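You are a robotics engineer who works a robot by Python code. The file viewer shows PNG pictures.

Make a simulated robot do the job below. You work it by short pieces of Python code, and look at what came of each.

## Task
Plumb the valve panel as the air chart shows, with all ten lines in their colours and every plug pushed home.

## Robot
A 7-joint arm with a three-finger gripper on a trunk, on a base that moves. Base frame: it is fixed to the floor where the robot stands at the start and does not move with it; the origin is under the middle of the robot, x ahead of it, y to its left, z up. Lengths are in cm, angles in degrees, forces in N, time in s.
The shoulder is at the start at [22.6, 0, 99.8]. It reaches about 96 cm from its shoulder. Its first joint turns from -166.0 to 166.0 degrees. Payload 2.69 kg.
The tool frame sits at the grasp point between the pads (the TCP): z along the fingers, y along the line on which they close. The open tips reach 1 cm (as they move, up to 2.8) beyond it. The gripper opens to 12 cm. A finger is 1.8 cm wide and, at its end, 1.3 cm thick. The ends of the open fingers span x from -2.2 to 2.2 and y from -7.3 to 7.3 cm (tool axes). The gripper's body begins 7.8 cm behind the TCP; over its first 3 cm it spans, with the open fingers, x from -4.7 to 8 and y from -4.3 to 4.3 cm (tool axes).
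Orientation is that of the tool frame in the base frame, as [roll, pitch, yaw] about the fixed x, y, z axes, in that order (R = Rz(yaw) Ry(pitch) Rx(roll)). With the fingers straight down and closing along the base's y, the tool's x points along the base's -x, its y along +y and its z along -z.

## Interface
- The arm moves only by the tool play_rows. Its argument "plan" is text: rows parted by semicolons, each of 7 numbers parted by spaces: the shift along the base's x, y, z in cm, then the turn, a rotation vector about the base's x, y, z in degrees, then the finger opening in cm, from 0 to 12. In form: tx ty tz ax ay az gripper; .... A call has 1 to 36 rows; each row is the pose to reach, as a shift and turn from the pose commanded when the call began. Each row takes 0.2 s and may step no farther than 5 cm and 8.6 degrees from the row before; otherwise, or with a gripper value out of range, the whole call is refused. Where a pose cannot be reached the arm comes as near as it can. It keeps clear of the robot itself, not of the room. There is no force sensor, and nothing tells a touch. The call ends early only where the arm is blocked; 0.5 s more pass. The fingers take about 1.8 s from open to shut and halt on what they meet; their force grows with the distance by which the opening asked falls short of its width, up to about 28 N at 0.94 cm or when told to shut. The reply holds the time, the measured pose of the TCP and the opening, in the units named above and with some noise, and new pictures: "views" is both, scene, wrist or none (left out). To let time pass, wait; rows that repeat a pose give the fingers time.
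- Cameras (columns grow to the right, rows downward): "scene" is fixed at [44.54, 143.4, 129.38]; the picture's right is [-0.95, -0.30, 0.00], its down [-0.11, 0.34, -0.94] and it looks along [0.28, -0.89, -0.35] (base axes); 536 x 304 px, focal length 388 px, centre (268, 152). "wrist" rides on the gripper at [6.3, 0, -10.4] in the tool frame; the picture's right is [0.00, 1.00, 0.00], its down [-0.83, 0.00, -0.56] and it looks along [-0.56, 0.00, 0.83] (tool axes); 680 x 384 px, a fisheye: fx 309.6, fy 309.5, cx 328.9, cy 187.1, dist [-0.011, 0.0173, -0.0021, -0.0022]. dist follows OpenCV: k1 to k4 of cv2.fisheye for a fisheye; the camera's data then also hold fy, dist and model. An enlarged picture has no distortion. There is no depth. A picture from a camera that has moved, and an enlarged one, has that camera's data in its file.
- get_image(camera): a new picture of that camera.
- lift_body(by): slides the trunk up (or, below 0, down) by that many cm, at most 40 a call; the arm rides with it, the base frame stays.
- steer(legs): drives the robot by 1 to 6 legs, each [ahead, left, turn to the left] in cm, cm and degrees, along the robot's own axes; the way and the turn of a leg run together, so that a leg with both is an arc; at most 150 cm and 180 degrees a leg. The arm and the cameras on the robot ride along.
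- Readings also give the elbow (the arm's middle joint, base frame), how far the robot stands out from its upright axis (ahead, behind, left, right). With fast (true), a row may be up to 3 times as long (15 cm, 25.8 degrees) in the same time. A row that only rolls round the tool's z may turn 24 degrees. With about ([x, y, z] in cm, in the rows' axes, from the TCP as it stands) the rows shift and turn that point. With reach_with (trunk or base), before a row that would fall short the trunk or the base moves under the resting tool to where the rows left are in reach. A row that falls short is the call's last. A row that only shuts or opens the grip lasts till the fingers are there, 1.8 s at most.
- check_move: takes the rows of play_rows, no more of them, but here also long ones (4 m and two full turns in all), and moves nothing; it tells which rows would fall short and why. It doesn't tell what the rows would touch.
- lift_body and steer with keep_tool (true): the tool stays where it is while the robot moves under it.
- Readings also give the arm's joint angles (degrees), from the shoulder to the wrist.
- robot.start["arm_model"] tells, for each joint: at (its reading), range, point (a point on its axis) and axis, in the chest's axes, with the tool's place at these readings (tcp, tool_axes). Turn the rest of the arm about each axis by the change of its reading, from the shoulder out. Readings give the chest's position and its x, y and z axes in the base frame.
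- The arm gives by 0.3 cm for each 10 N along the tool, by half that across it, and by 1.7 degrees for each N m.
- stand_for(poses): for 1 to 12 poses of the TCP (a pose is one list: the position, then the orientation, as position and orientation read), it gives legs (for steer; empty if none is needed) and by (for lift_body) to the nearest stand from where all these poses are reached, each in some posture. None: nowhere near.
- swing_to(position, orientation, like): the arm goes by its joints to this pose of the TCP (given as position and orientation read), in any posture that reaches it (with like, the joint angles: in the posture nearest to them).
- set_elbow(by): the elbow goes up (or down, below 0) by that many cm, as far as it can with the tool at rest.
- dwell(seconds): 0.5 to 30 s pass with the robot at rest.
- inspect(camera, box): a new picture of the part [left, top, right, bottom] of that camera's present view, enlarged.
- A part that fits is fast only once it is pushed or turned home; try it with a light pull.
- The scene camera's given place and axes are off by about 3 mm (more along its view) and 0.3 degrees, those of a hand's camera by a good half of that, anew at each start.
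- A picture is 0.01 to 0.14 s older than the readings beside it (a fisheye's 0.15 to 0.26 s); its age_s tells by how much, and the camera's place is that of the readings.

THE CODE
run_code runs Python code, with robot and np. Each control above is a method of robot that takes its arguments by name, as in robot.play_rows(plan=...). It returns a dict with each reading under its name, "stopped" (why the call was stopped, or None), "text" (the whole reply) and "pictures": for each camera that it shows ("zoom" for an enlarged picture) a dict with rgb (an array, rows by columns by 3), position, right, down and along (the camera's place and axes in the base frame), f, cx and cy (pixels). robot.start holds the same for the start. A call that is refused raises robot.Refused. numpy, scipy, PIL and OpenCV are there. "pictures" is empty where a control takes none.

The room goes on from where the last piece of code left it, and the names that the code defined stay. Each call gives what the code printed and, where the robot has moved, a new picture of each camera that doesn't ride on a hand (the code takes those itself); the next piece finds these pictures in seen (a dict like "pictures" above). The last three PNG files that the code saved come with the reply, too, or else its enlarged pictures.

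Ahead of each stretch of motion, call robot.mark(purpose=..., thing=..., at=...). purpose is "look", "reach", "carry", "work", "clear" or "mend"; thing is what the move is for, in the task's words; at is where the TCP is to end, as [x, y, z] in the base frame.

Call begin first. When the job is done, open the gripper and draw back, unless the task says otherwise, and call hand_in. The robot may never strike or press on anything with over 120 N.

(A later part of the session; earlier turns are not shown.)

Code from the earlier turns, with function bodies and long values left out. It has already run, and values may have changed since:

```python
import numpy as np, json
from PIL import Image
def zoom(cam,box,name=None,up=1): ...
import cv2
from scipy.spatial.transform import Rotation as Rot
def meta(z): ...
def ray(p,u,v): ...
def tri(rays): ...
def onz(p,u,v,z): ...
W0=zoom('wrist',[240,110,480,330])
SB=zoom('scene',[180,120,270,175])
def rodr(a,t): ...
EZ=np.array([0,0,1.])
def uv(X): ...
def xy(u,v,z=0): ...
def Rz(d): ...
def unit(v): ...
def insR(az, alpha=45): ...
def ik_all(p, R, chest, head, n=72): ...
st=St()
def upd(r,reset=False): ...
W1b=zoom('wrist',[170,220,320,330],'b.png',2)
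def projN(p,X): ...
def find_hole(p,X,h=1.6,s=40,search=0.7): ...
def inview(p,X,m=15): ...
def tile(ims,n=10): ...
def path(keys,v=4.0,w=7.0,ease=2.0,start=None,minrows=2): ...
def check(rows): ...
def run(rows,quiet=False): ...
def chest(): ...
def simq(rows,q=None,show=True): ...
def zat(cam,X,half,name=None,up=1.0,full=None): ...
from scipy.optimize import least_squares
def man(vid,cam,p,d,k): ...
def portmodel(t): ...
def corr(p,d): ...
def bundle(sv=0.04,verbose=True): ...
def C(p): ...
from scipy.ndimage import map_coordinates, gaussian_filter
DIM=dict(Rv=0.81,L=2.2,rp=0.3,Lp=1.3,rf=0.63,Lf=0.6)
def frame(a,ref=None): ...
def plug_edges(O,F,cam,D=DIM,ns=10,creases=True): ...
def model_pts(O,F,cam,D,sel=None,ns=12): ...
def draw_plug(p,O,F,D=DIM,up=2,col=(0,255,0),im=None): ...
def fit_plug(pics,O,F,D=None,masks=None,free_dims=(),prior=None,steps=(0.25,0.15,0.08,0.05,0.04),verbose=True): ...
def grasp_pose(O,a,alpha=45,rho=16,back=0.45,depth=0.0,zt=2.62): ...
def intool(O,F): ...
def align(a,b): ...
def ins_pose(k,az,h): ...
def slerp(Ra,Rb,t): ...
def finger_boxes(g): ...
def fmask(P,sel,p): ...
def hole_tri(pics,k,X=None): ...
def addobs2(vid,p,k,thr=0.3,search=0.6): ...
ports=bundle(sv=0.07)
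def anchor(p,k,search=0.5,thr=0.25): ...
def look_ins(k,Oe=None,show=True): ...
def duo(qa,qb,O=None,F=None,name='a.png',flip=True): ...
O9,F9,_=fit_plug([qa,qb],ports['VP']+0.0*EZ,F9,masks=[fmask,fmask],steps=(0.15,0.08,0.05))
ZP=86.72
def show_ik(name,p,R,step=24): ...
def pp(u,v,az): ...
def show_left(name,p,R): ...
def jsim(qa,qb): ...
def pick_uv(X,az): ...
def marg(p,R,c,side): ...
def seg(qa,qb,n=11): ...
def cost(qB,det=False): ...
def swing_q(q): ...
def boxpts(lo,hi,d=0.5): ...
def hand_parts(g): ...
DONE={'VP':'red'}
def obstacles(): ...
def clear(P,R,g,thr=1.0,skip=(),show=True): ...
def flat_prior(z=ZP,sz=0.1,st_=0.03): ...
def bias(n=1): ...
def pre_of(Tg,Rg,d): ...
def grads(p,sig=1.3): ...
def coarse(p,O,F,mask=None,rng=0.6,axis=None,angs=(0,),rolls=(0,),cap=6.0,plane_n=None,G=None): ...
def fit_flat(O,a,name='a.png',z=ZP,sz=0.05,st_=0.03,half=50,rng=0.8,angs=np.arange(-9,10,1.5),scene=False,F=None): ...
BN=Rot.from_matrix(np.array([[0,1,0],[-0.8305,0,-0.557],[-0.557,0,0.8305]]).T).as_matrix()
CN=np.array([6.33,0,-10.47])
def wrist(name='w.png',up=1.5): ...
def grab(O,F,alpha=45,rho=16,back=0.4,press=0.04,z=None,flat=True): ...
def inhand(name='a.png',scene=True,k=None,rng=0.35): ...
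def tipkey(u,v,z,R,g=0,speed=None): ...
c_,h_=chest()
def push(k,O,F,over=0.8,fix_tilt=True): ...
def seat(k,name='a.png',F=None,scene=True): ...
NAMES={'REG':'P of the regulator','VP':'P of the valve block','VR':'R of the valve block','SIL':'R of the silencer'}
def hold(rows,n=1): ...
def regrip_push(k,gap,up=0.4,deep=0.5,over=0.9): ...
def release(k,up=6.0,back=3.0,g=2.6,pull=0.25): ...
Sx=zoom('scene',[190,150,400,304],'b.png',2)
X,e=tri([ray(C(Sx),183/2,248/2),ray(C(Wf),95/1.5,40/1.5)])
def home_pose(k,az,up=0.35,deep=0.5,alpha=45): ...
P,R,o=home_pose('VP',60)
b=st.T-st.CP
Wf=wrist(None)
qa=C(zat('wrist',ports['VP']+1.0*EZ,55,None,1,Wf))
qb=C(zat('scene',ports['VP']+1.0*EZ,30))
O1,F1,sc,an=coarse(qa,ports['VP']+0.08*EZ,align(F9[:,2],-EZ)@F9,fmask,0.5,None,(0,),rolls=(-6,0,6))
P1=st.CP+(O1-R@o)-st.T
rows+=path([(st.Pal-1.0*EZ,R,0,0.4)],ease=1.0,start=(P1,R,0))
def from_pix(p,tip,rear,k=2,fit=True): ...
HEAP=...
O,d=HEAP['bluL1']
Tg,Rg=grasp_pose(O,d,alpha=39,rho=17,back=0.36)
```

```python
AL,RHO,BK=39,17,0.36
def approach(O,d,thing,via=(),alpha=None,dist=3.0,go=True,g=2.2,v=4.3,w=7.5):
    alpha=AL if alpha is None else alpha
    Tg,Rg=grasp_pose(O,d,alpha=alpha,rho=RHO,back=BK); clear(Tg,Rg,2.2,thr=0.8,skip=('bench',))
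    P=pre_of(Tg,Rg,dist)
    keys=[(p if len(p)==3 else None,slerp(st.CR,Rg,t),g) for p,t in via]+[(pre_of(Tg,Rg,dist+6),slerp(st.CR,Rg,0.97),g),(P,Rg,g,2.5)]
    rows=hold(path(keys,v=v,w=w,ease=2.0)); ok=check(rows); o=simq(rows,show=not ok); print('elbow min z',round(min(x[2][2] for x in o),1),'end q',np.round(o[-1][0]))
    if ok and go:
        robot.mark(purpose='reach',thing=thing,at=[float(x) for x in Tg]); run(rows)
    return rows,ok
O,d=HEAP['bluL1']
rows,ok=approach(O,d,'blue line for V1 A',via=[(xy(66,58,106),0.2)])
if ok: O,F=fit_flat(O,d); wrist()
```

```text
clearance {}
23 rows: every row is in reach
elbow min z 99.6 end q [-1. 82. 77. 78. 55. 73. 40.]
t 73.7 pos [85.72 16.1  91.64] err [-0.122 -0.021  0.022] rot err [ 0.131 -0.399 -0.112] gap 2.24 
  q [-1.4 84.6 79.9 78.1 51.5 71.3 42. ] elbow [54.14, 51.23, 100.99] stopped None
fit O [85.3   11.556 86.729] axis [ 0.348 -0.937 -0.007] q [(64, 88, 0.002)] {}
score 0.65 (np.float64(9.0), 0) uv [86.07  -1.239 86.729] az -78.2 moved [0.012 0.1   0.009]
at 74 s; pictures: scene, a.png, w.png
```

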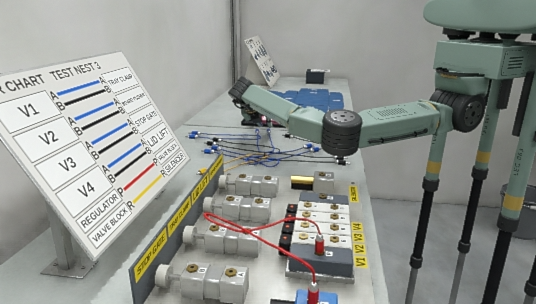

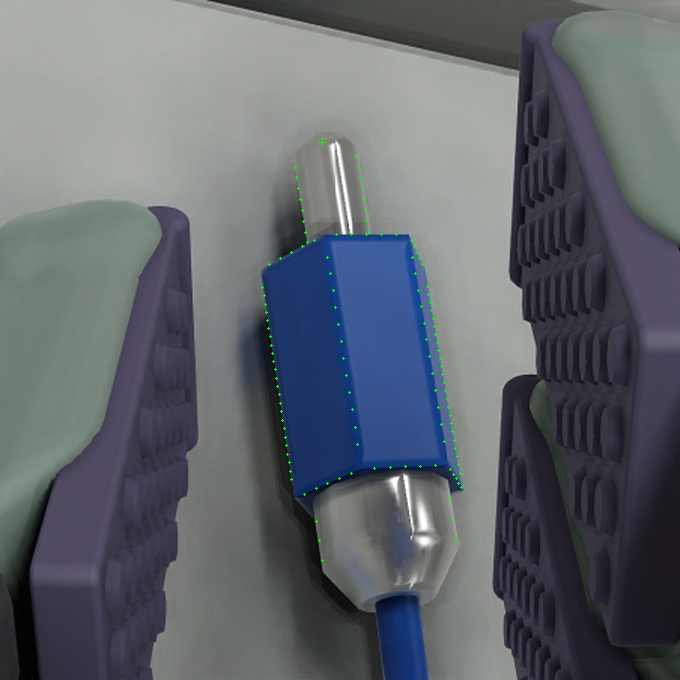

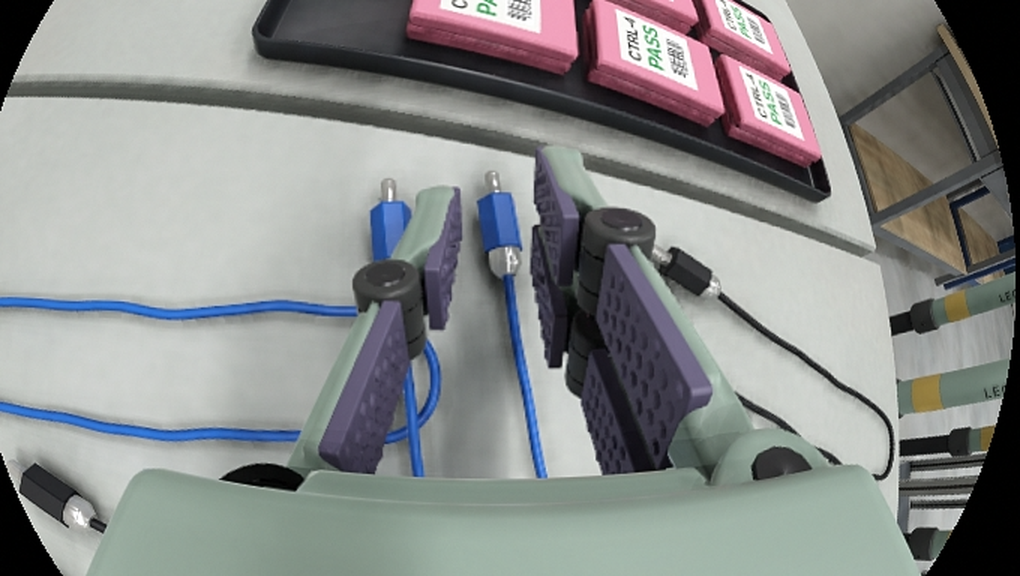

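```python
def grab(O,F,alpha=None,rho=None,back=None,press=0.06,flat=True,depth=None,lift=4.0):
    alpha=AL if alpha is None else alpha; rho=RHO if rho is None else rho; back=BK if back is None else back
    wrist(None)
    a=unit([F[0,2],F[1,2],0]) if flat else F[:,2]; O=np.r_[O[:2],ZP if flat else O[2]]
    Tg,Rg=grasp_pose(O,a,alpha=alpha,rho=rho,back=back)
    if depth is None:
        low=(Tg+Rg@np.array([-2.2,0.75,2.74]))[2]; nz=abs((Rg@np.array([-np.cos(np.radians(alpha)),0,np.sin(np.radians(alpha))]))[2])
        depth=min((low-(86.0-press))/nz,0.45)
    Tg,Rg=grasp_pose(O,a,alpha=alpha,rho=rho,back=back,depth=depth)
    clear(Tg,Rg,2.2,thr=0.5,skip=('bench',))
    P=Tg-(st.T-st.CP); print('to',Tg,'depth',round(depth,2),'bias',st.T-st.CP)
    d=np.linalg.norm(P-st.CP)
    rows=path([(pre_of(P,Rg,min(0.9,d/2)),Rg,st.g,1.3),(P,Rg,st.g,0.5)],ease=1.2)
    run(rows+[(P,Rg,st.g),(P,Rg,0.0)])
    st.o,st.f=Rg.T@(O-Tg),Rg.T@frame(a); st.o=st.o+np.array([0.07,0.12,-0.07])
    at=unit(st.f[:,2]+[0,0.045,0]); e2=unit(np.array([0,1.,0])-at*at[1]); st.f=np.stack([np.cross(e2,at),e2,at],1)
    if not 1.25<st.gap<1.6: print('!! odd opening'); return False
    return True
def lift_check(thing,k,h=4.0):
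    robot.mark(purpose='carry',thing=thing+' to port '+NAMES[k],at=[float(x) for x in ports[k]+5*EZ])
    run(path([(st.CP+h*EZ,st.CR,0)],v=2.0,ease=1.5))
    O,F=inhand(scene=False); corner(); return O,F
def corner():
    d=max((np.array([2.2,y,2.85])-st.o)@st.f[:,2] for y in (0.75,1.5)); print('leading fingertip below the hex face by',round(d,2)); return d
if grab(O,F): lift_check('blue line','V1A')
```

```text
clearance {}
to [84.802 14.901 89.005] depth -0.04 bias [0.072 0.006 0.061]
t 75.7 pos [84.67 14.86 88.88] err [-0.06  -0.035 -0.064] rot err [-0.102 -0.183 -0.258] gap 1.41 
  q [-6.1 83.3 83.8 88.5 56.7 59.5 32.1] elbow [52.25, 53.22, 99.76] stopped None
t 77.0 pos [84.72 15.12 92.83] err [-0.01   0.225 -0.114] rot err [ 0.18  -0.208 -0.235] gap 1.41 
  q [-5.9 86.4 81.2 88.5 55.  61.3 29.9] elbow [52.58, 53.83, 101.93] stopped None
wrist score 0.59 (np.float64(0.0), 0)
fit O [85.066 11.506 91.011] axis [ 0.314 -0.949  0.029] q [(45, 72, 0.003)] {}
in tool: front [0.401 0.151 3.818] alpha 40.0 skew 2.5 roll 27.9
in tool: front [0.401 0.151 3.818] alpha 40.0 skew 2.5 roll 27.9
leading fingertip below the hex face by 0.47
at 77 s; pictures: scene, a.png
```

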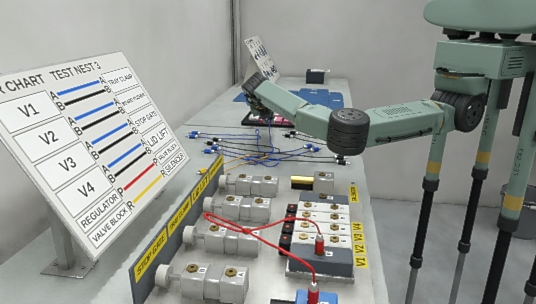

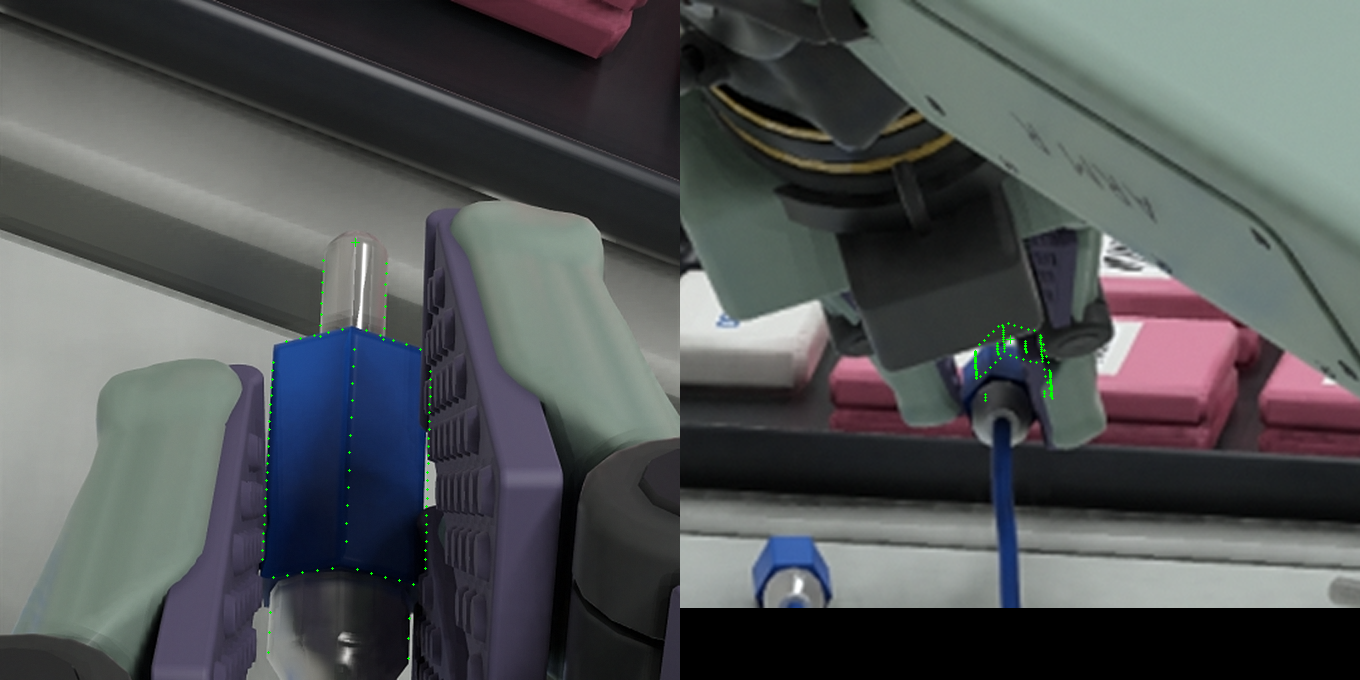

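```python
def margin_left(P,R):
    o=[m for ph,q,m,e in ik_all(P,R,c_,h_,n=24) if q[1]>0 and e[2]>99 and q[5]>0 and ph<0]
    return max(o) if o else -1
def relax(X,R,need=12):
    out=unit((X-(c_+Rz(h_)@np.array([10,0,0])))*[1,1,0])
    for t in range(0,70,6):
        R2=rodr(unit(np.cross(R[:,2],out+0.3*EZ)),np.radians(t))@R
        if margin_left(X-R2@st.o,R2)>=need: break
    return R2
def carry_rows(k,az,pts,h=2.3,v=3.8,w=6.8,final=True):
    Th,Rh=ins_pose(k,az,h); keys=[]
    for u,v_,z,t in pts:
        R=relax(xy(u,v_,z),slerp(st.CR,Rh,t)); keys.append(tipkey(u,v_,z,R))
    if final: keys.append((Th,Rh,0,1.8))
    rows=hold(path(keys,v=v,w=w,ease=2.3)); ok=check(rows); o=simq(rows,show=not ok); print('elbow min z',round(min(x[2][2] for x in o),1),'end q',np.round(o[-1][0]))
    if final: clear(*ins_pose(k,az,0),1.45,thr=1.0)
    return rows,ok
rows,ok=carry_rows('V1A',60,[(80,8,108,0.1),(73,26,119,0.35),(68,52,118,0.7),(67,69,104,0.97)])
```

```text
38 rows: every row is in reach
elbow min z 102.6 end q [-72.  94.  76. 110. 116.  82. 116.]
clearance {'finger/block': 0.02, 'finger/nutV1A': 0.44}
at 77 s; pictures: scene
```

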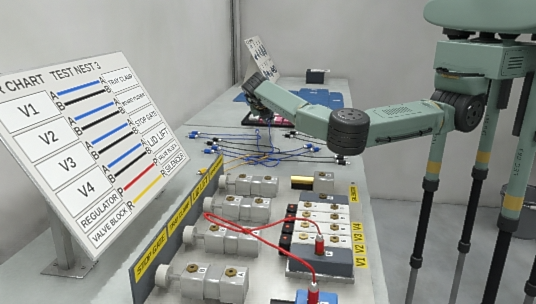

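```python
rows,ok=carry_rows('V1A',60,[(80,8,108,0.1),(73,26,119,0.35),(68,52,118,0.7),(67,69,104,0.97)],v=4.2,w=7.5)
if ok: run(rows)
def overview(name='b.png'): return C(zoom('scene',[170,125,400,304],name,2))
wrist(); O,F=inhand(k='V1A'); corner(); Sx=overview()
```

```text
36 rows: every row is in reach
elbow min z 102.6 end q [-72.  94.  76. 110. 116.  82. 116.]
clearance {'finger/block': 0.02, 'finger/nutV1A': 0.44}
t 84.5 pos [55.22 82.61 96.87] err [-0.052  0.177 -0.046] rot err [-0.107  0.223 -0.086] gap 1.41 
  q [-72.1  93.5  76.  109.5 116.7  81.9 115.9] elbow [14.01, 62.9, 107.08] stopped None
   anchor V1A score 0.52 shift [0.037 0.174 0.237]
wrist score 0.62 (np.float64(0.0), 0)
fit O [56.036 84.523 93.98 ] axis [-0.004 -0.015 -1.   ] q [(38, 72, 0.005)] {}
in tool: front [0.173 0.191 3.634] alpha 40.8 skew 2.5 roll 28.0
scene score 0.43 slide 0.48 tip 6.0 weight 56.6
fit O [56.153 84.818 93.735] axis [-0.04  -0.12  -0.992] q [(40, 72, 0.005), (14, 88, 0.006)] {}
in tool: front [0.086 0.201 4.025] alpha 47.2 skew 2.2 roll 31.6
tip-hole [0.092 0.212 1.014] tilt [-3.275 -6.451]
leading fingertip below the hex face by 0.8
at 84 s; pictures: scene, w.png, a.png, b.png
```

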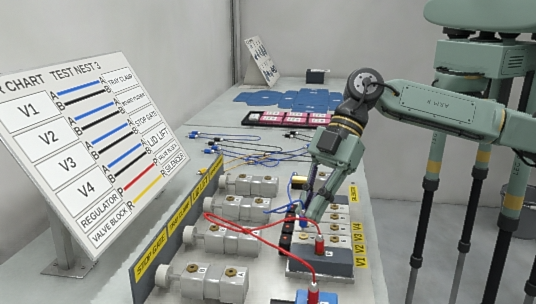

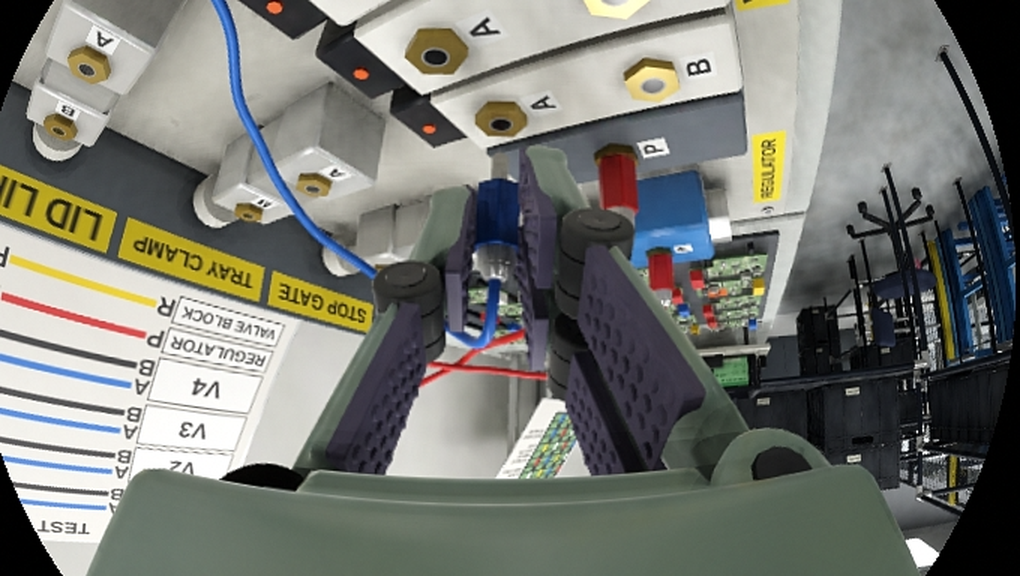

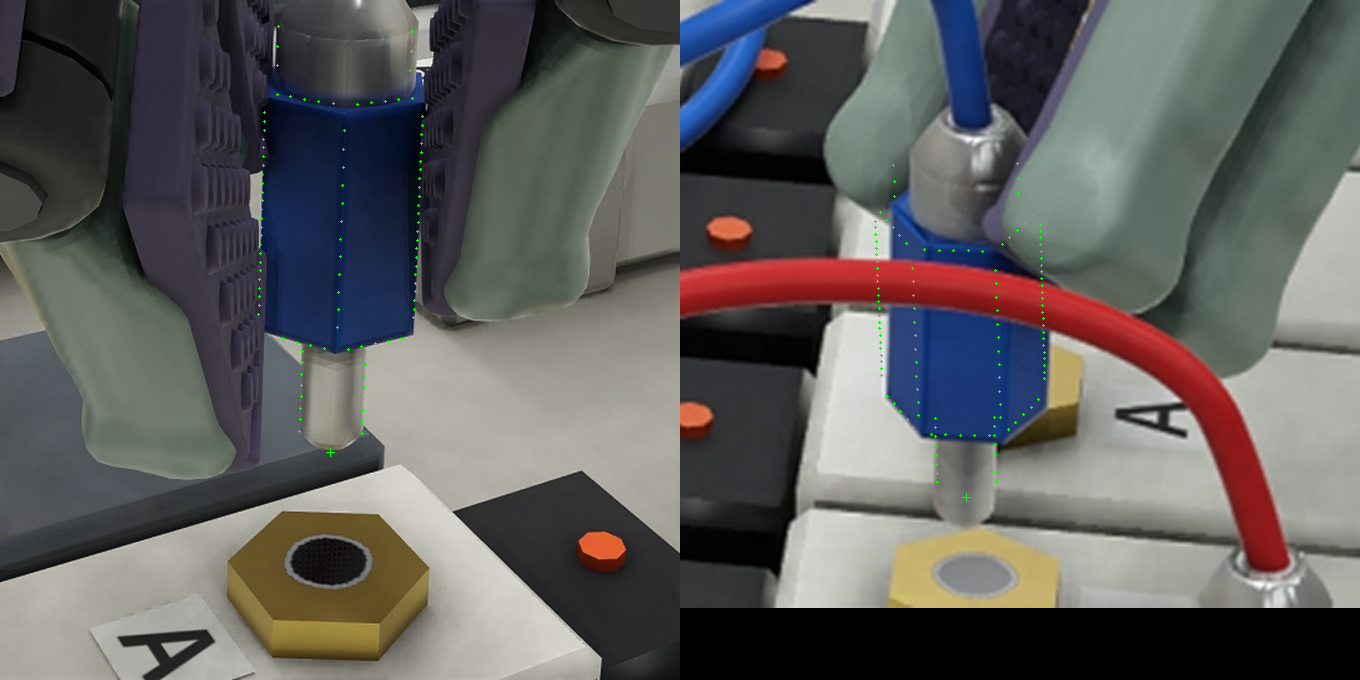

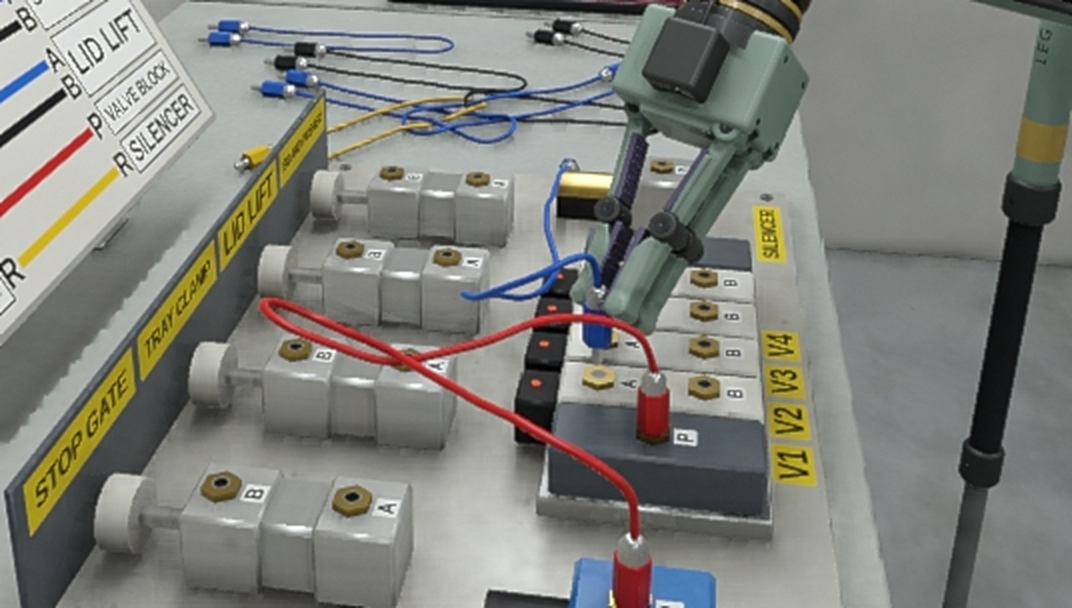

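```python
st.dv=np.zeros(6); st.dvt=None; st.dvlog=[]
def C(p):
    if np.linalg.norm(p['position']-np.array([44.54,143.4,129.38]))<1: return corr(p,st.ds)
    same=st.dvt is not None and np.allclose(st.dvt,p['position'])
    return corr(p,st.dw+(st.dv if same else 0))
def wrist(name='w.png',up=1.5):
    p=robot.get_image(camera='wrist')['pictures']['wrist']
    if name: Image.fromarray(p['rgb']).resize((int(680*up),int(384*up)),Image.LANCZOS).save(name)
    q=corr(p,st.dv) if (st.dvt is not None and np.allclose(st.dvt,p['position'])) else p
    B=Rot.from_matrix(np.stack([q['right'],q['down'],q['along']],1)).as_matrix()
    st.R=B@BN.T; st.T=q['position']-st.R@CN
    return p
def localize(target=None,nmax=8,name=None):
    st.dvt=None; Wf=wrist(None); q=C(Wf); obs=[]; vis=[]
    cand=[k for k in ports if k not in DONE and inview(q,ports[k],14) and fmask(ports[k][None],None,q)[0]>0 and unit(ports[k]-q['position'])@q['along']>0.45]
    cand.sort(key=lambda k:np.linalg.norm(ports[k]-q['position']))
    for k in cand[:nmax]:
        z=zat('wrist',ports[k],32,None,1,Wf); zq=C(z)
        if not inview(zq,ports[k],30): continue
        u,Y,s,v=find_hole(zq,ports[k],search=0.8); cv2.putText(v,'%s %.2f'%(k,s),(2,12),0,0.4,(255,0,255),1); vis.append(v)
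        if s>0.3: obs.append((k,meta(z),u))
    def res(d,det=False):
        out=[]
        for k,p,u in obs:
            o,dd=ray(corr(p,st.dw+d),*u); D=ports[k]-o; e=np.cross(D,dd)
            out.append(np.linalg.norm(e) if det else e/(0.008 if k==target else 0.012+0.0006*np.linalg.norm(D)))
        return out if det else np.r_[np.ravel(out),d[:3]/0.2,d[3:]/0.2]
    s=least_squares(res,np.zeros(6)); s=least_squares(res,s.x,loss='cauchy',f_scale=2)
    st.dv=s.x; st.dvt=Wf['position'].copy(); B=np.stack([Wf['right'],Wf['down'],Wf['along']],1)
    print('localize',{o[0]:round(e,3) for o,e in zip(obs,res(s.x,True))},'\n  shift uv',uv(B@s.x[:3]),'in cam',s.x[:3],'turn',s.x[3:])
    st.dvlog.append((B,s.x.copy(),[(k,p,u) for k,p,u in obs])); st.nobs=[o[0] for o in obs]
    if name and vis: Image.fromarray(tile(vis,8)).save(name)
    wrist(None)
def inhand(name='a.png',scene=True,k=None,rng=0.35):
    if k: localize(k)
    Wf=wrist(None); O=st.T+st.R@st.o; F=st.R@st.f; O00,F00=O.copy(),F.copy()
    qa=C(zat('wrist',O+0.1*F[:,2],58,None,1,Wf))
    O,F,sc,an=coarse(qa,O,F,fmask,rng,None,np.arange(-3,3.1,1.5),rolls=(-5,0,5)); print('wrist score',round(sc,2),an)
    pr=lambda O2,F2,O0=O.copy(),F0=F.copy():np.r_[(O2-O0)/0.12,(F2[:,2]-F0[:,2])/0.025]
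    O,F,_=fit_plug([qa],O,F,masks=[fmask],steps=(0.05,0.04,0.03),prior=pr,verbose=False)
    intool(O,F); qb=C(zat('scene',O-(0.4*EZ if k else 0),32))
    if k: print('wrist only: tip-hole',uv(O+1.3*F[:,2]-ports[k]))
    if scene:
        d=unit(O-qa['position']); gx,gy=grads(qb); best=None; Cn=O.copy()
        for an in np.arange(-3,3.1,1.0):
            F2=rodr(st.R[:,1],np.radians(an))@F; O2=Cn
            P,T,sel=model_pts(O2,F2,qb,DIM); w=np.array([s[3] for s in sel])*fmask(P,sel,qb)
            U=projN(qb,P); t=projN(qb,P+0.01*T)-U; t/=np.linalg.norm(t,axis=1)[:,None]+1e-9
            for s in np.arange(-0.35,0.5,0.02):
                V=projN(qb,P+s*d)
                r=np.linalg.norm(np.stack([map_coordinates(gx[...,c],[V[:,1],V[:,0]],order=1)*(-t[:,1])+map_coordinates(gy[...,c],[V[:,1],V[:,0]],order=1)*t[:,0] for c in range(3)],1),axis=1)
                sc=(w*r/(r+6)).sum()/(w.sum()+3)-0.003*abs(an)
                if best is None or sc>best[0]: best=(sc,O2+s*d,F2,s,an,w.sum())
        print('scene score',round(best[0],2),'slide',round(best[3],2),'tip',best[4],'weight',round(best[5],1))
        pr=lambda O2,F2,F0=F.copy():(F2[:,2]-F0[:,2])/0.02
        O,F,_=fit_plug([qa,qb],best[1],best[2],masks=[fmask,fmask],steps=(0.06,0.05,0.04),prior=pr)
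    st.o,st.f=intool(O,F); st.qa,st.qb=qa,qb
    if name: duo(qa,qb,O,F,name,flip=k is not None)
    if k: print('tip-hole',uv(O+1.3*F[:,2]-ports[k]),'tilt',np.degrees(uv(F[:,2])[:2]))
    return O,F
def setf(alpha,skew=2.5,roll=0):
    at=unit([np.sin(np.radians(alpha)),np.tan(np.radians(skew)),np.cos(np.radians(alpha))]); e2=unit(np.array([0,1.,0])-at*at[1]); st.f=np.stack([np.cross(e2,at),e2,at],1)@Rz(roll)
st.o=np.array([0.37,0.15,3.88]); setf(40)
O,F=inhand(k='V1A'); corner()
```

```text
localize {'V2A': np.float64(0.012), 'V1B': np.float64(0.014), 'V1A': np.float64(0.0), 'LLA': np.float64(0.006), 'TCA': np.float64(0.028)} 
  shift uv [0.076 0.158 0.289] in cam [0.    0.326 0.087] turn [0.161 0.062 0.232]
wrist score 0.63 (np.float64(0.0), 5)
in tool: front [0.383 0.155 3.862] alpha 39.8 skew 2.2 roll 29.1
wrist only: tip-hole [0.087 0.197 1.19 ]
scene score 0.4 slide 0.19 tip 0.0 weight 58.2
fit O [56.142 84.762 93.847] axis [-0.009 -0.018 -1.   ] q [(45, 72, 0.004), (21, 88, 0.007)] {}
in tool: front [0.337 0.156 3.997] alpha 40.9 skew 2.4 roll 30.2
tip-hole [0.133 0.283 1.116] tilt [-0.649 -0.966]
leading fingertip below the hex face by 0.41
at 84 s; pictures: a.png
```

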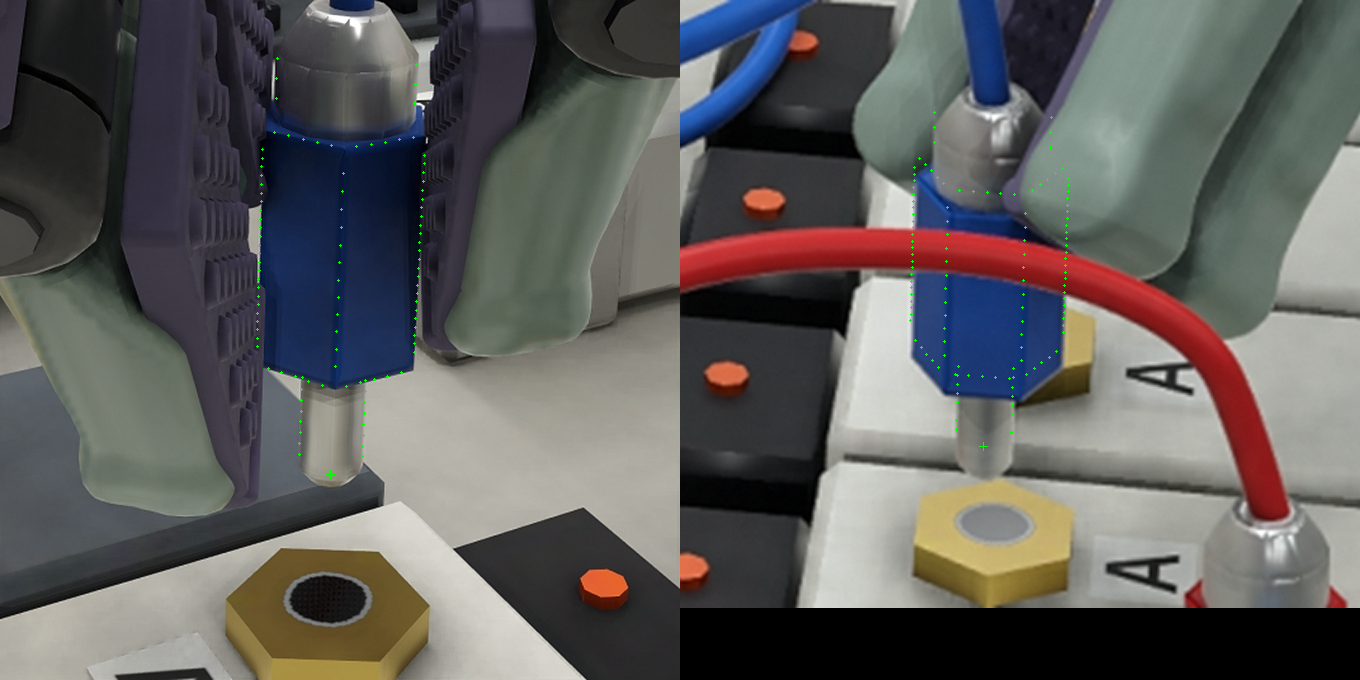

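```python
r=robot.dwell(seconds=0.5); upd(r)
O,F=inhand(k='V1A'); corner()
```

```text
t 85.0 pos [55.23 82.62 96.89] err [-0.042  0.187 -0.026] rot err [-0.038  0.117 -0.151] gap 1.41 
  q [-72.1  93.5  76.  109.5 116.7  81.9 115.9] elbow [14.01, 62.9, 107.08] stopped None
localize {'V2A': np.float64(0.001), 'V1B': np.float64(0.002), 'V1A': np.float64(0.0), 'LLA': np.float64(0.005), 'TCA': np.float64(0.007)} 
  shift uv [ 0.054  0.139 -0.053] in cam [ 0.024 -0.009  0.156] turn [0.038 0.031 0.021]
wrist score 0.63 (np.float64(0.0), 0)
in tool: front [0.341 0.149 4.019] alpha 41.3 skew 2.0 roll 30.6
wrist only: tip-hole [0.169 0.268 0.815]
scene score 0.62 slide -0.07 tip 0.0 weight 61.5
fit O [56.147 84.712 93.574] axis [-0.   -0.03 -1.  ] q [(39, 72, 0.004), (36, 88, 0.006)] {}
in tool: front [0.366 0.149 3.961] alpha 41.5 skew 2.0 roll 30.0
tip-hole [0.139 0.216 0.844] tilt [-0.282 -1.702]
leading fingertip below the hex face by 0.43
at 85 s; pictures: scene, a.png
```

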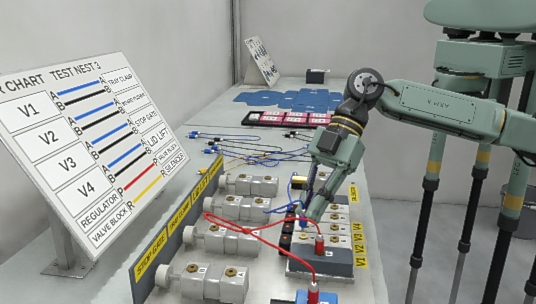

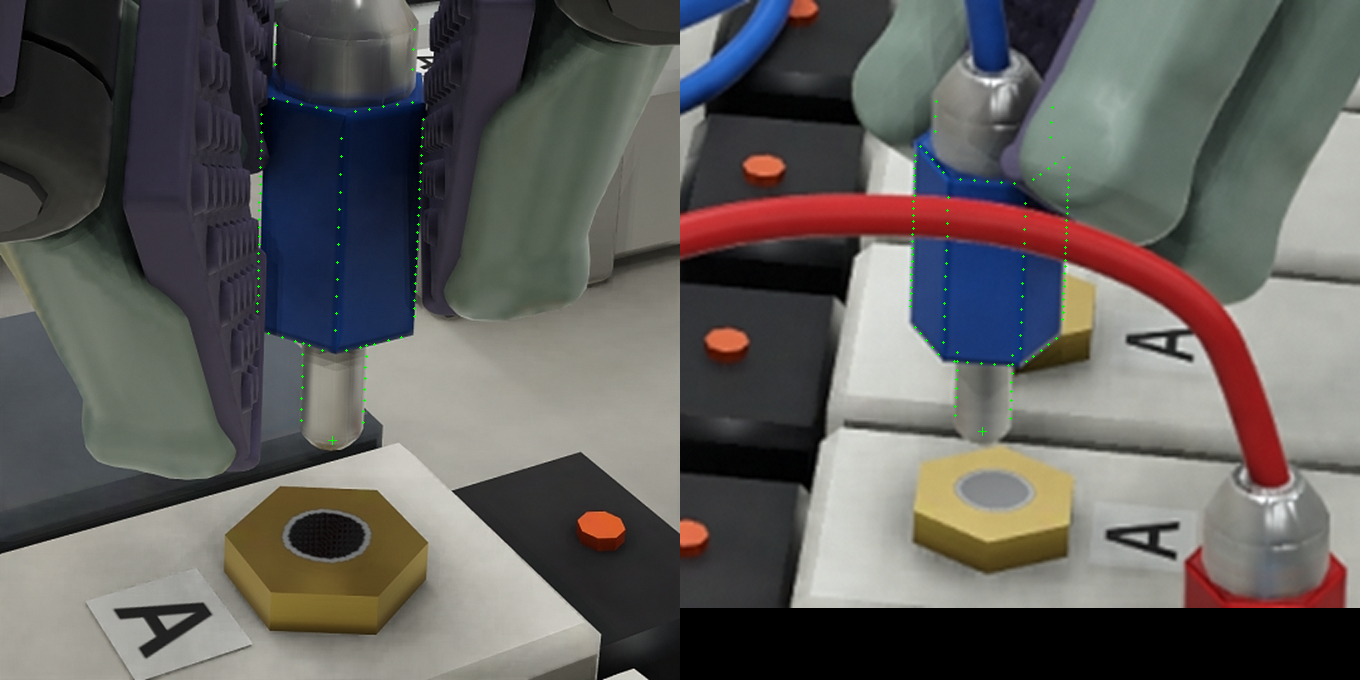

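```python
def push(k,O,F,over=1.0,lean=None):
    if lean is None: lean=float(np.clip((corner()-0.28)/0.035,0,4.5))
    tip=O+1.3*F[:,2]; Rc=align(F[:,2],-EZ)
    T2=tip+Rc@(st.T-tip); h=(tip-ports[k])[2]+1.3; d=ports[k]-tip; d[2]=0
    Pal=st.CP+(T2-st.T)+d-h*EZ; Ral=Rc@st.CR
    hd=unit(Ral[:,2]*[1,1,0]); Rl=rodr(unit(np.cross(hd,-EZ)),np.radians(lean))   # tool z turns towards straight down
    piv=Pal+Ral@st.o+0.6*EZ; st.Pal=piv+Rl@(Pal-piv); st.Ral=Rl@Ral
    robot.mark(purpose='work',thing='push the plug home in port '+NAMES[k],at=[float(x) for x in st.Pal])
    h1=min(1.7,h-0.15)
    rows=path([(Pal+h1*EZ,Ral,0,0.4)],ease=0.8)+path([(Pal+0.5*EZ,Ral,0,0.35),(st.Pal-over*EZ,st.Ral,0,0.4)],ease=1.0,start=(Pal+h1*EZ,Ral,0))
    run(hold(rows,2))
push('V1A',O,F); seat('V1A')
```

```text
leading fingertip below the hex face by 0.43
t 87.6 pos [55.17 82.36 94.67] err [-0.075  0.115  0.794] rot err [ 1.279 -0.426 -0.003] gap 1.41 
  q [-71.7  92.9  77.5 109.6 117.   82.1 115.6] elbow [14.25, 63.1, 105.65] stopped None
front by hand [-0.051 -0.084  0.104]
scene gap -0.03 score 0.72 roll -4
at 88 s; pictures: scene, a.png
```

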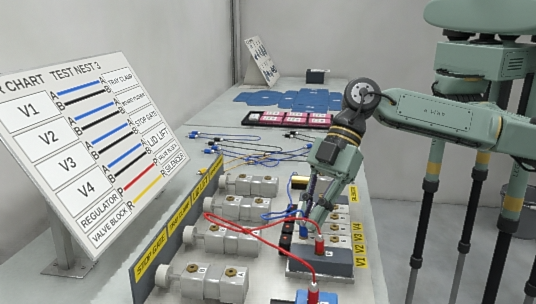

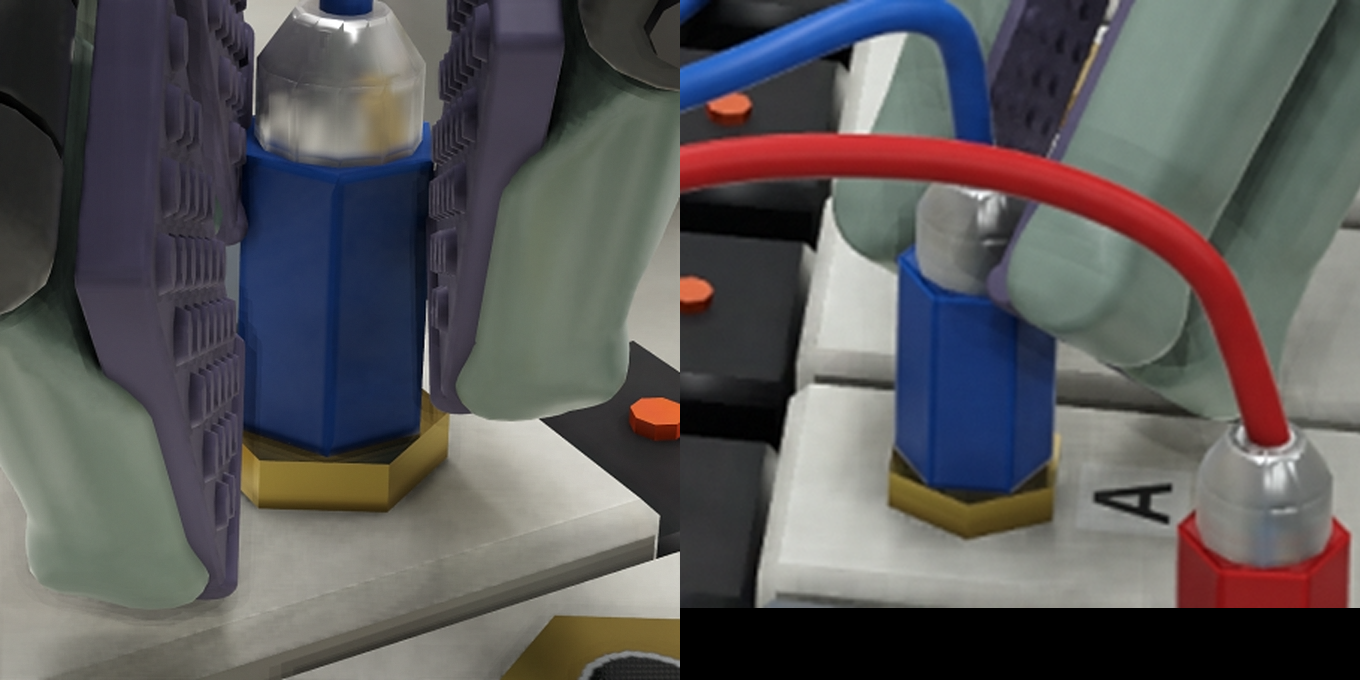

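```python
run(release('V1A',up=8,back=5)); DONE['V1A']='blue'
Sx=overview(); X=onz(Sx,568/2,165/2,ZP+0.3); print(uv(X))
Sy=C(zat('scene',X,28,'a.png',2))
```

```text
t 90.5 pos [ 53.22  77.71 103.21] err [-0.031  0.05   0.084] rot err [ 0.152 -0.015 -0.104] gap 2.6 
  q [-74.   99.9  67.1 112.8 105.4  90.2 115.2] elbow [13.18, 61.68, 110.68] stopped None
[72.877 38.023 87.02 ]
at 90 s; pictures: scene, b.png, a.png
```

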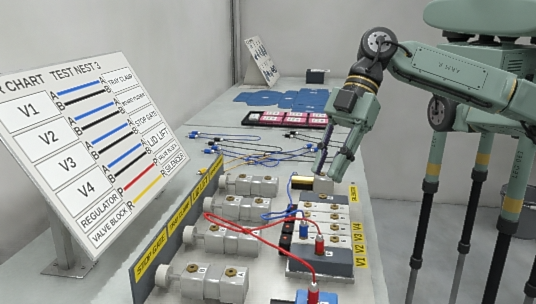

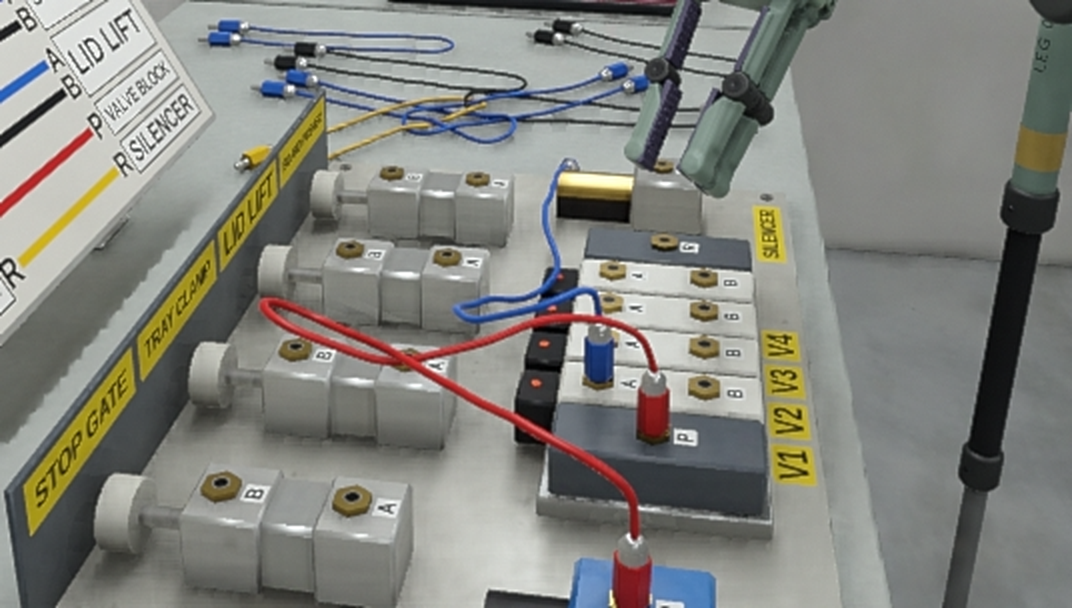

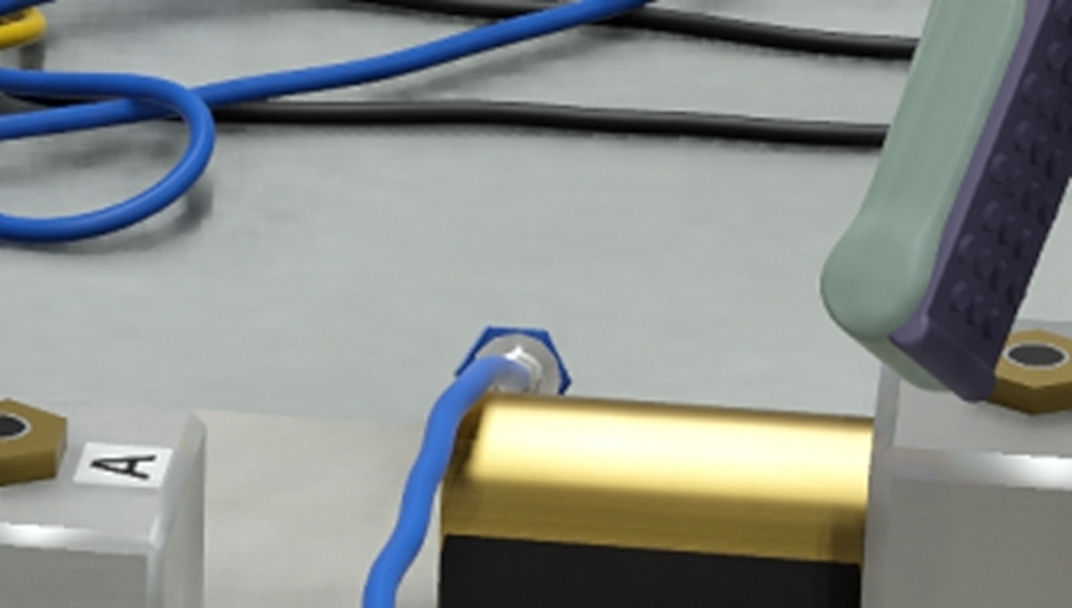

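```python
o,dd=ray(Sy,515/2,372/2); print(uv(dd))
Xr=o+dd*(87.9-o[2])/dd[2]; print('rear',uv(Xr)); O=Xr+2.2*dd; print(uv(O))
rows,ok=approach(O,dd,'second plug of the blue line',via=[(xy(69,58,106),0.45)],dist=4.5)
r=robot.dwell(seconds=0.5); upd(r)
Wf=wrist(); qa=C(zat('wrist',O-1.0*dd,55,'a.png',1,Wf))
```

```text
[ 0.072 -0.913 -0.401]
rear [72.563 40.347 87.9  ]
[72.72  38.338 87.017]
clearance {'finger/panel': 0.11}
16 rows: every row is in reach
elbow min z 105.8 end q [-40.  93.  75.  89.  56. 103.  51.]
t 94.4 pos [67.47 51.17 94.74] err [-0.131 -0.02   0.005] rot err [ 0.195 -0.04  -0.124] gap 2.24 
  q [-40.9  98.6  81.6  89.5  51.   97.9  55. ] elbow [33.5, 63.6, 109.64] stopped None
t 94.9 pos [67.48 51.17 94.74] err [-0.121 -0.02   0.005] rot err [ 0.195 -0.04  -0.124] gap 2.24 
  q [-40.9  98.6  81.6  89.5  51.   97.9  55. ] elbow [33.5, 63.6, 109.64] stopped None
at 95 s; pictures: scene, w.png, a.png
```

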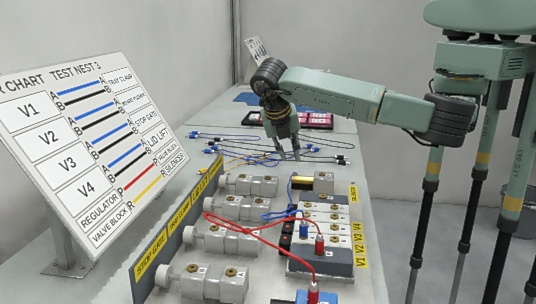

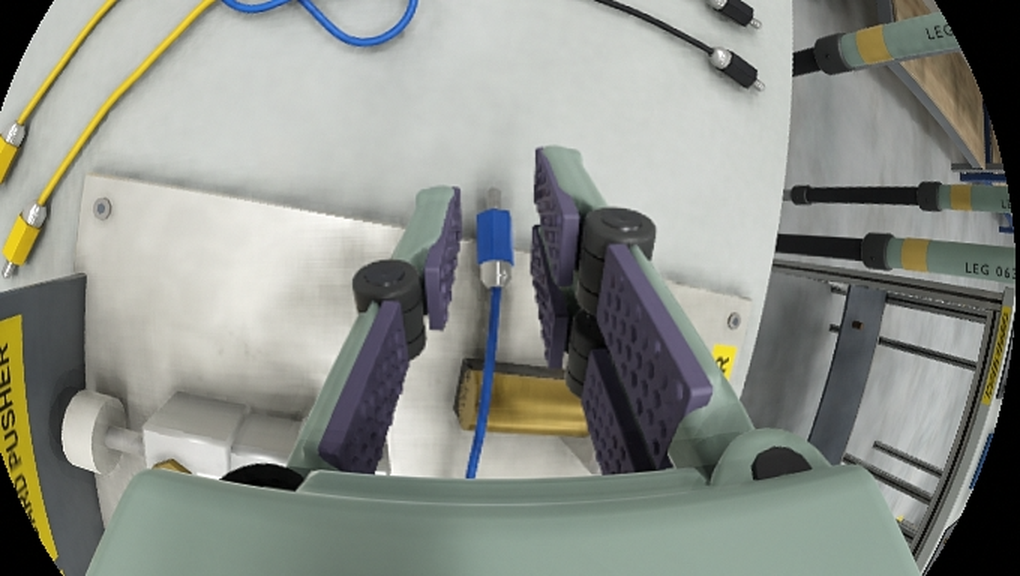

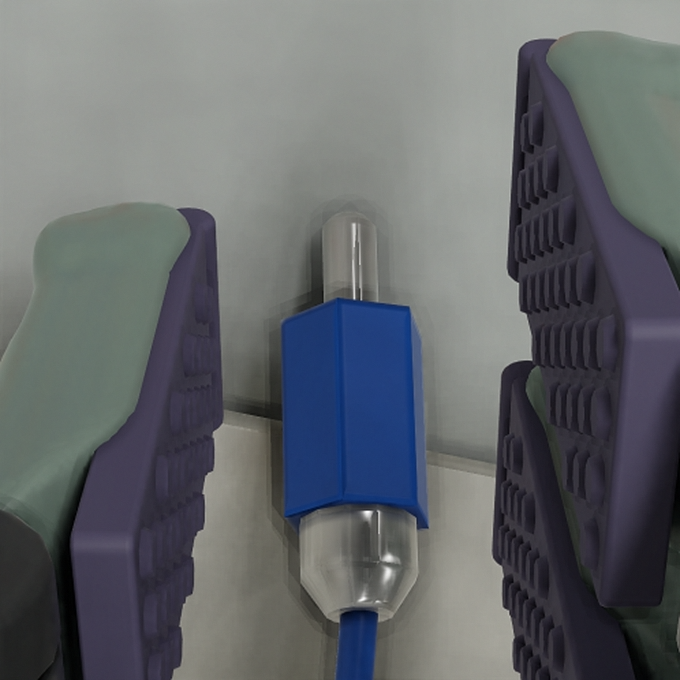

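```python
def fit_free(qa,qb,O,F,rng=0.8,angs=np.arange(-9,10,1.5),rolls=(-8,0,8),name='a.png',mask_b=None):
    # first in the wrist picture, sliding on the scene camera's ray plane, then both together
    n=unit(np.cross(unit(O-qb['position']),np.cross(unit(O-qb['position']),unit(O-qa['position']))))
    O1,F1,sc,an=coarse(qa,O,F,fmask,rng,None,angs,rolls,plane_n=n); print('score',round(sc,2),an)
    O2,F2,_=fit_plug([qa,qb],O1,F1,masks=[fmask,mask_b],steps=(0.1,0.06,0.05,0.04))
    a=uv(F2[:,2]); print('uv',uv(O2),'az',np.degrees(np.arctan2(a[1],a[0])).round(1),'dip',np.degrees(np.arcsin(-a[2])).round(1),'tip z',(O2+1.3*F2[:,2])[2].round(2))
    duo(qa,qb,O2,F2,name,flip=False); return O2,F2
O,F=fit_free(qa,Sy,O,frame(dd))
for dp in (0,0.1,0.2):
    Tg,Rg=grasp_pose(O,F[:,2],alpha=39,rho=17,back=0.22,depth=dp); clear(Tg,Rg,1.5,thr=0.8); clear(Tg,Rg,2.2,thr=0.8)
```

```text
score 0.6 (np.float64(-1.5), 0)
fit O [66.074 49.342 87.324] axis [ 0.227 -0.88  -0.417] q [(58, 88, 0.007), (29, 88, 0.005)] {}
uv [72.669 38.983 87.324] az -84.1 dip 24.6 tip z 86.78
clearance {'finger/panel': 0.6}
clearance {'finger/panel': 0.5}
clearance {'finger/panel': 0.51}
clearance {'finger/panel': 0.42}
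clearance {'finger/panel': 0.42}
clearance {'finger/panel': 0.33}
at 95 s; pictures: a.png
```

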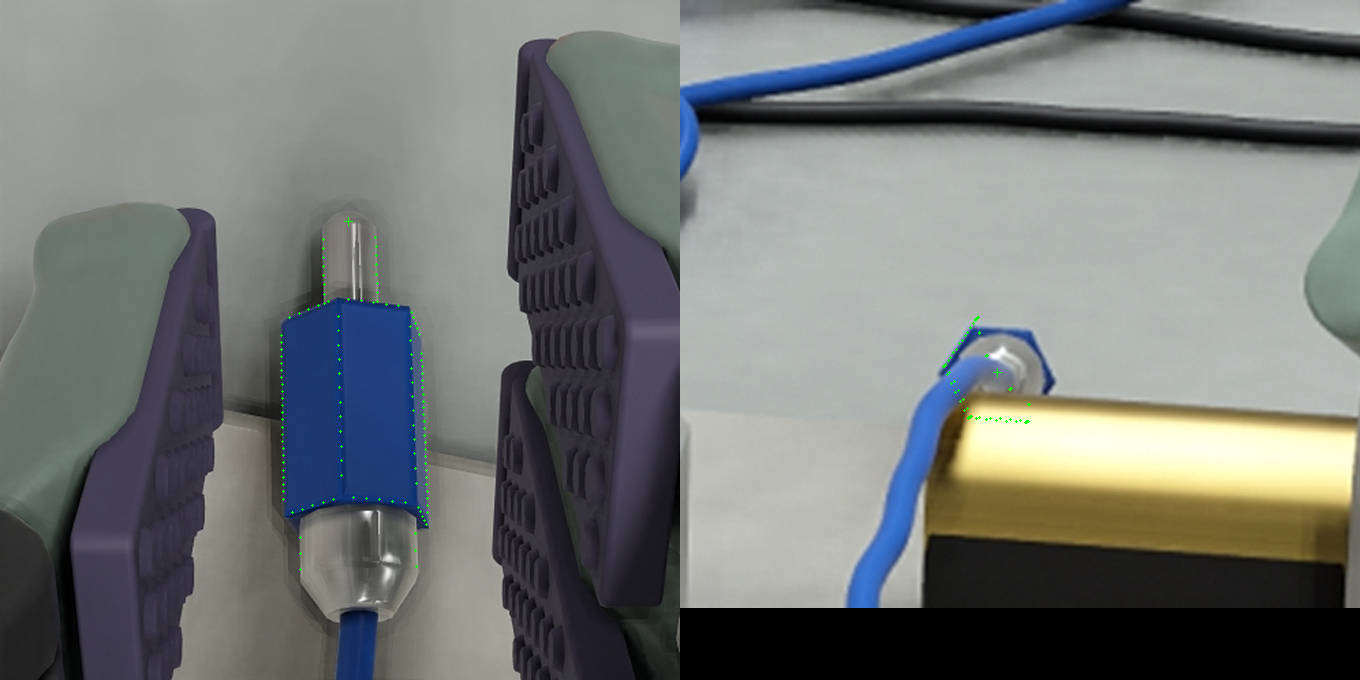

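```python
BK=0.24
if grab(O,F,flat=False,depth=0.12,back=0.27): lift_check('second blue plug','TCA',h=5)
```

```text
clearance {'finger/panel': 0.38}
to [66.155 51.639 90.677] depth 0.12 bias [ 0.003 -0.085  0.039]
t 97.1 pos [66.08 51.84 90.58] err [-0.072  0.117 -0.058] rot err [-0.033 -0.094 -0.379] gap 1.41 
  q [-44.   95.7  84.2  93.5  54.4  94.8  55. ] elbow [31.54, 64.23, 107.39] stopped None
t 98.3 pos [66.07 51.74 95.69] err [-0.082  0.017  0.052] rot err [ 0.011  0.033 -0.32 ] gap 1.41 
  q [-43.6 100.5  81.   91.2  49.4  98.1  54.1] elbow [31.73, 63.49, 110.15] stopped None
wrist score 0.62 (np.float64(1.5), 0)
in tool: front [0.641 0.202 3.937] alpha 39.9 skew 3.8 roll 29.0
in tool: front [0.641 0.202 3.937] alpha 39.9 skew 3.8 roll 29.0
leading fingertip below the hex face by 0.25
at 98 s; pictures: scene, a.png
```

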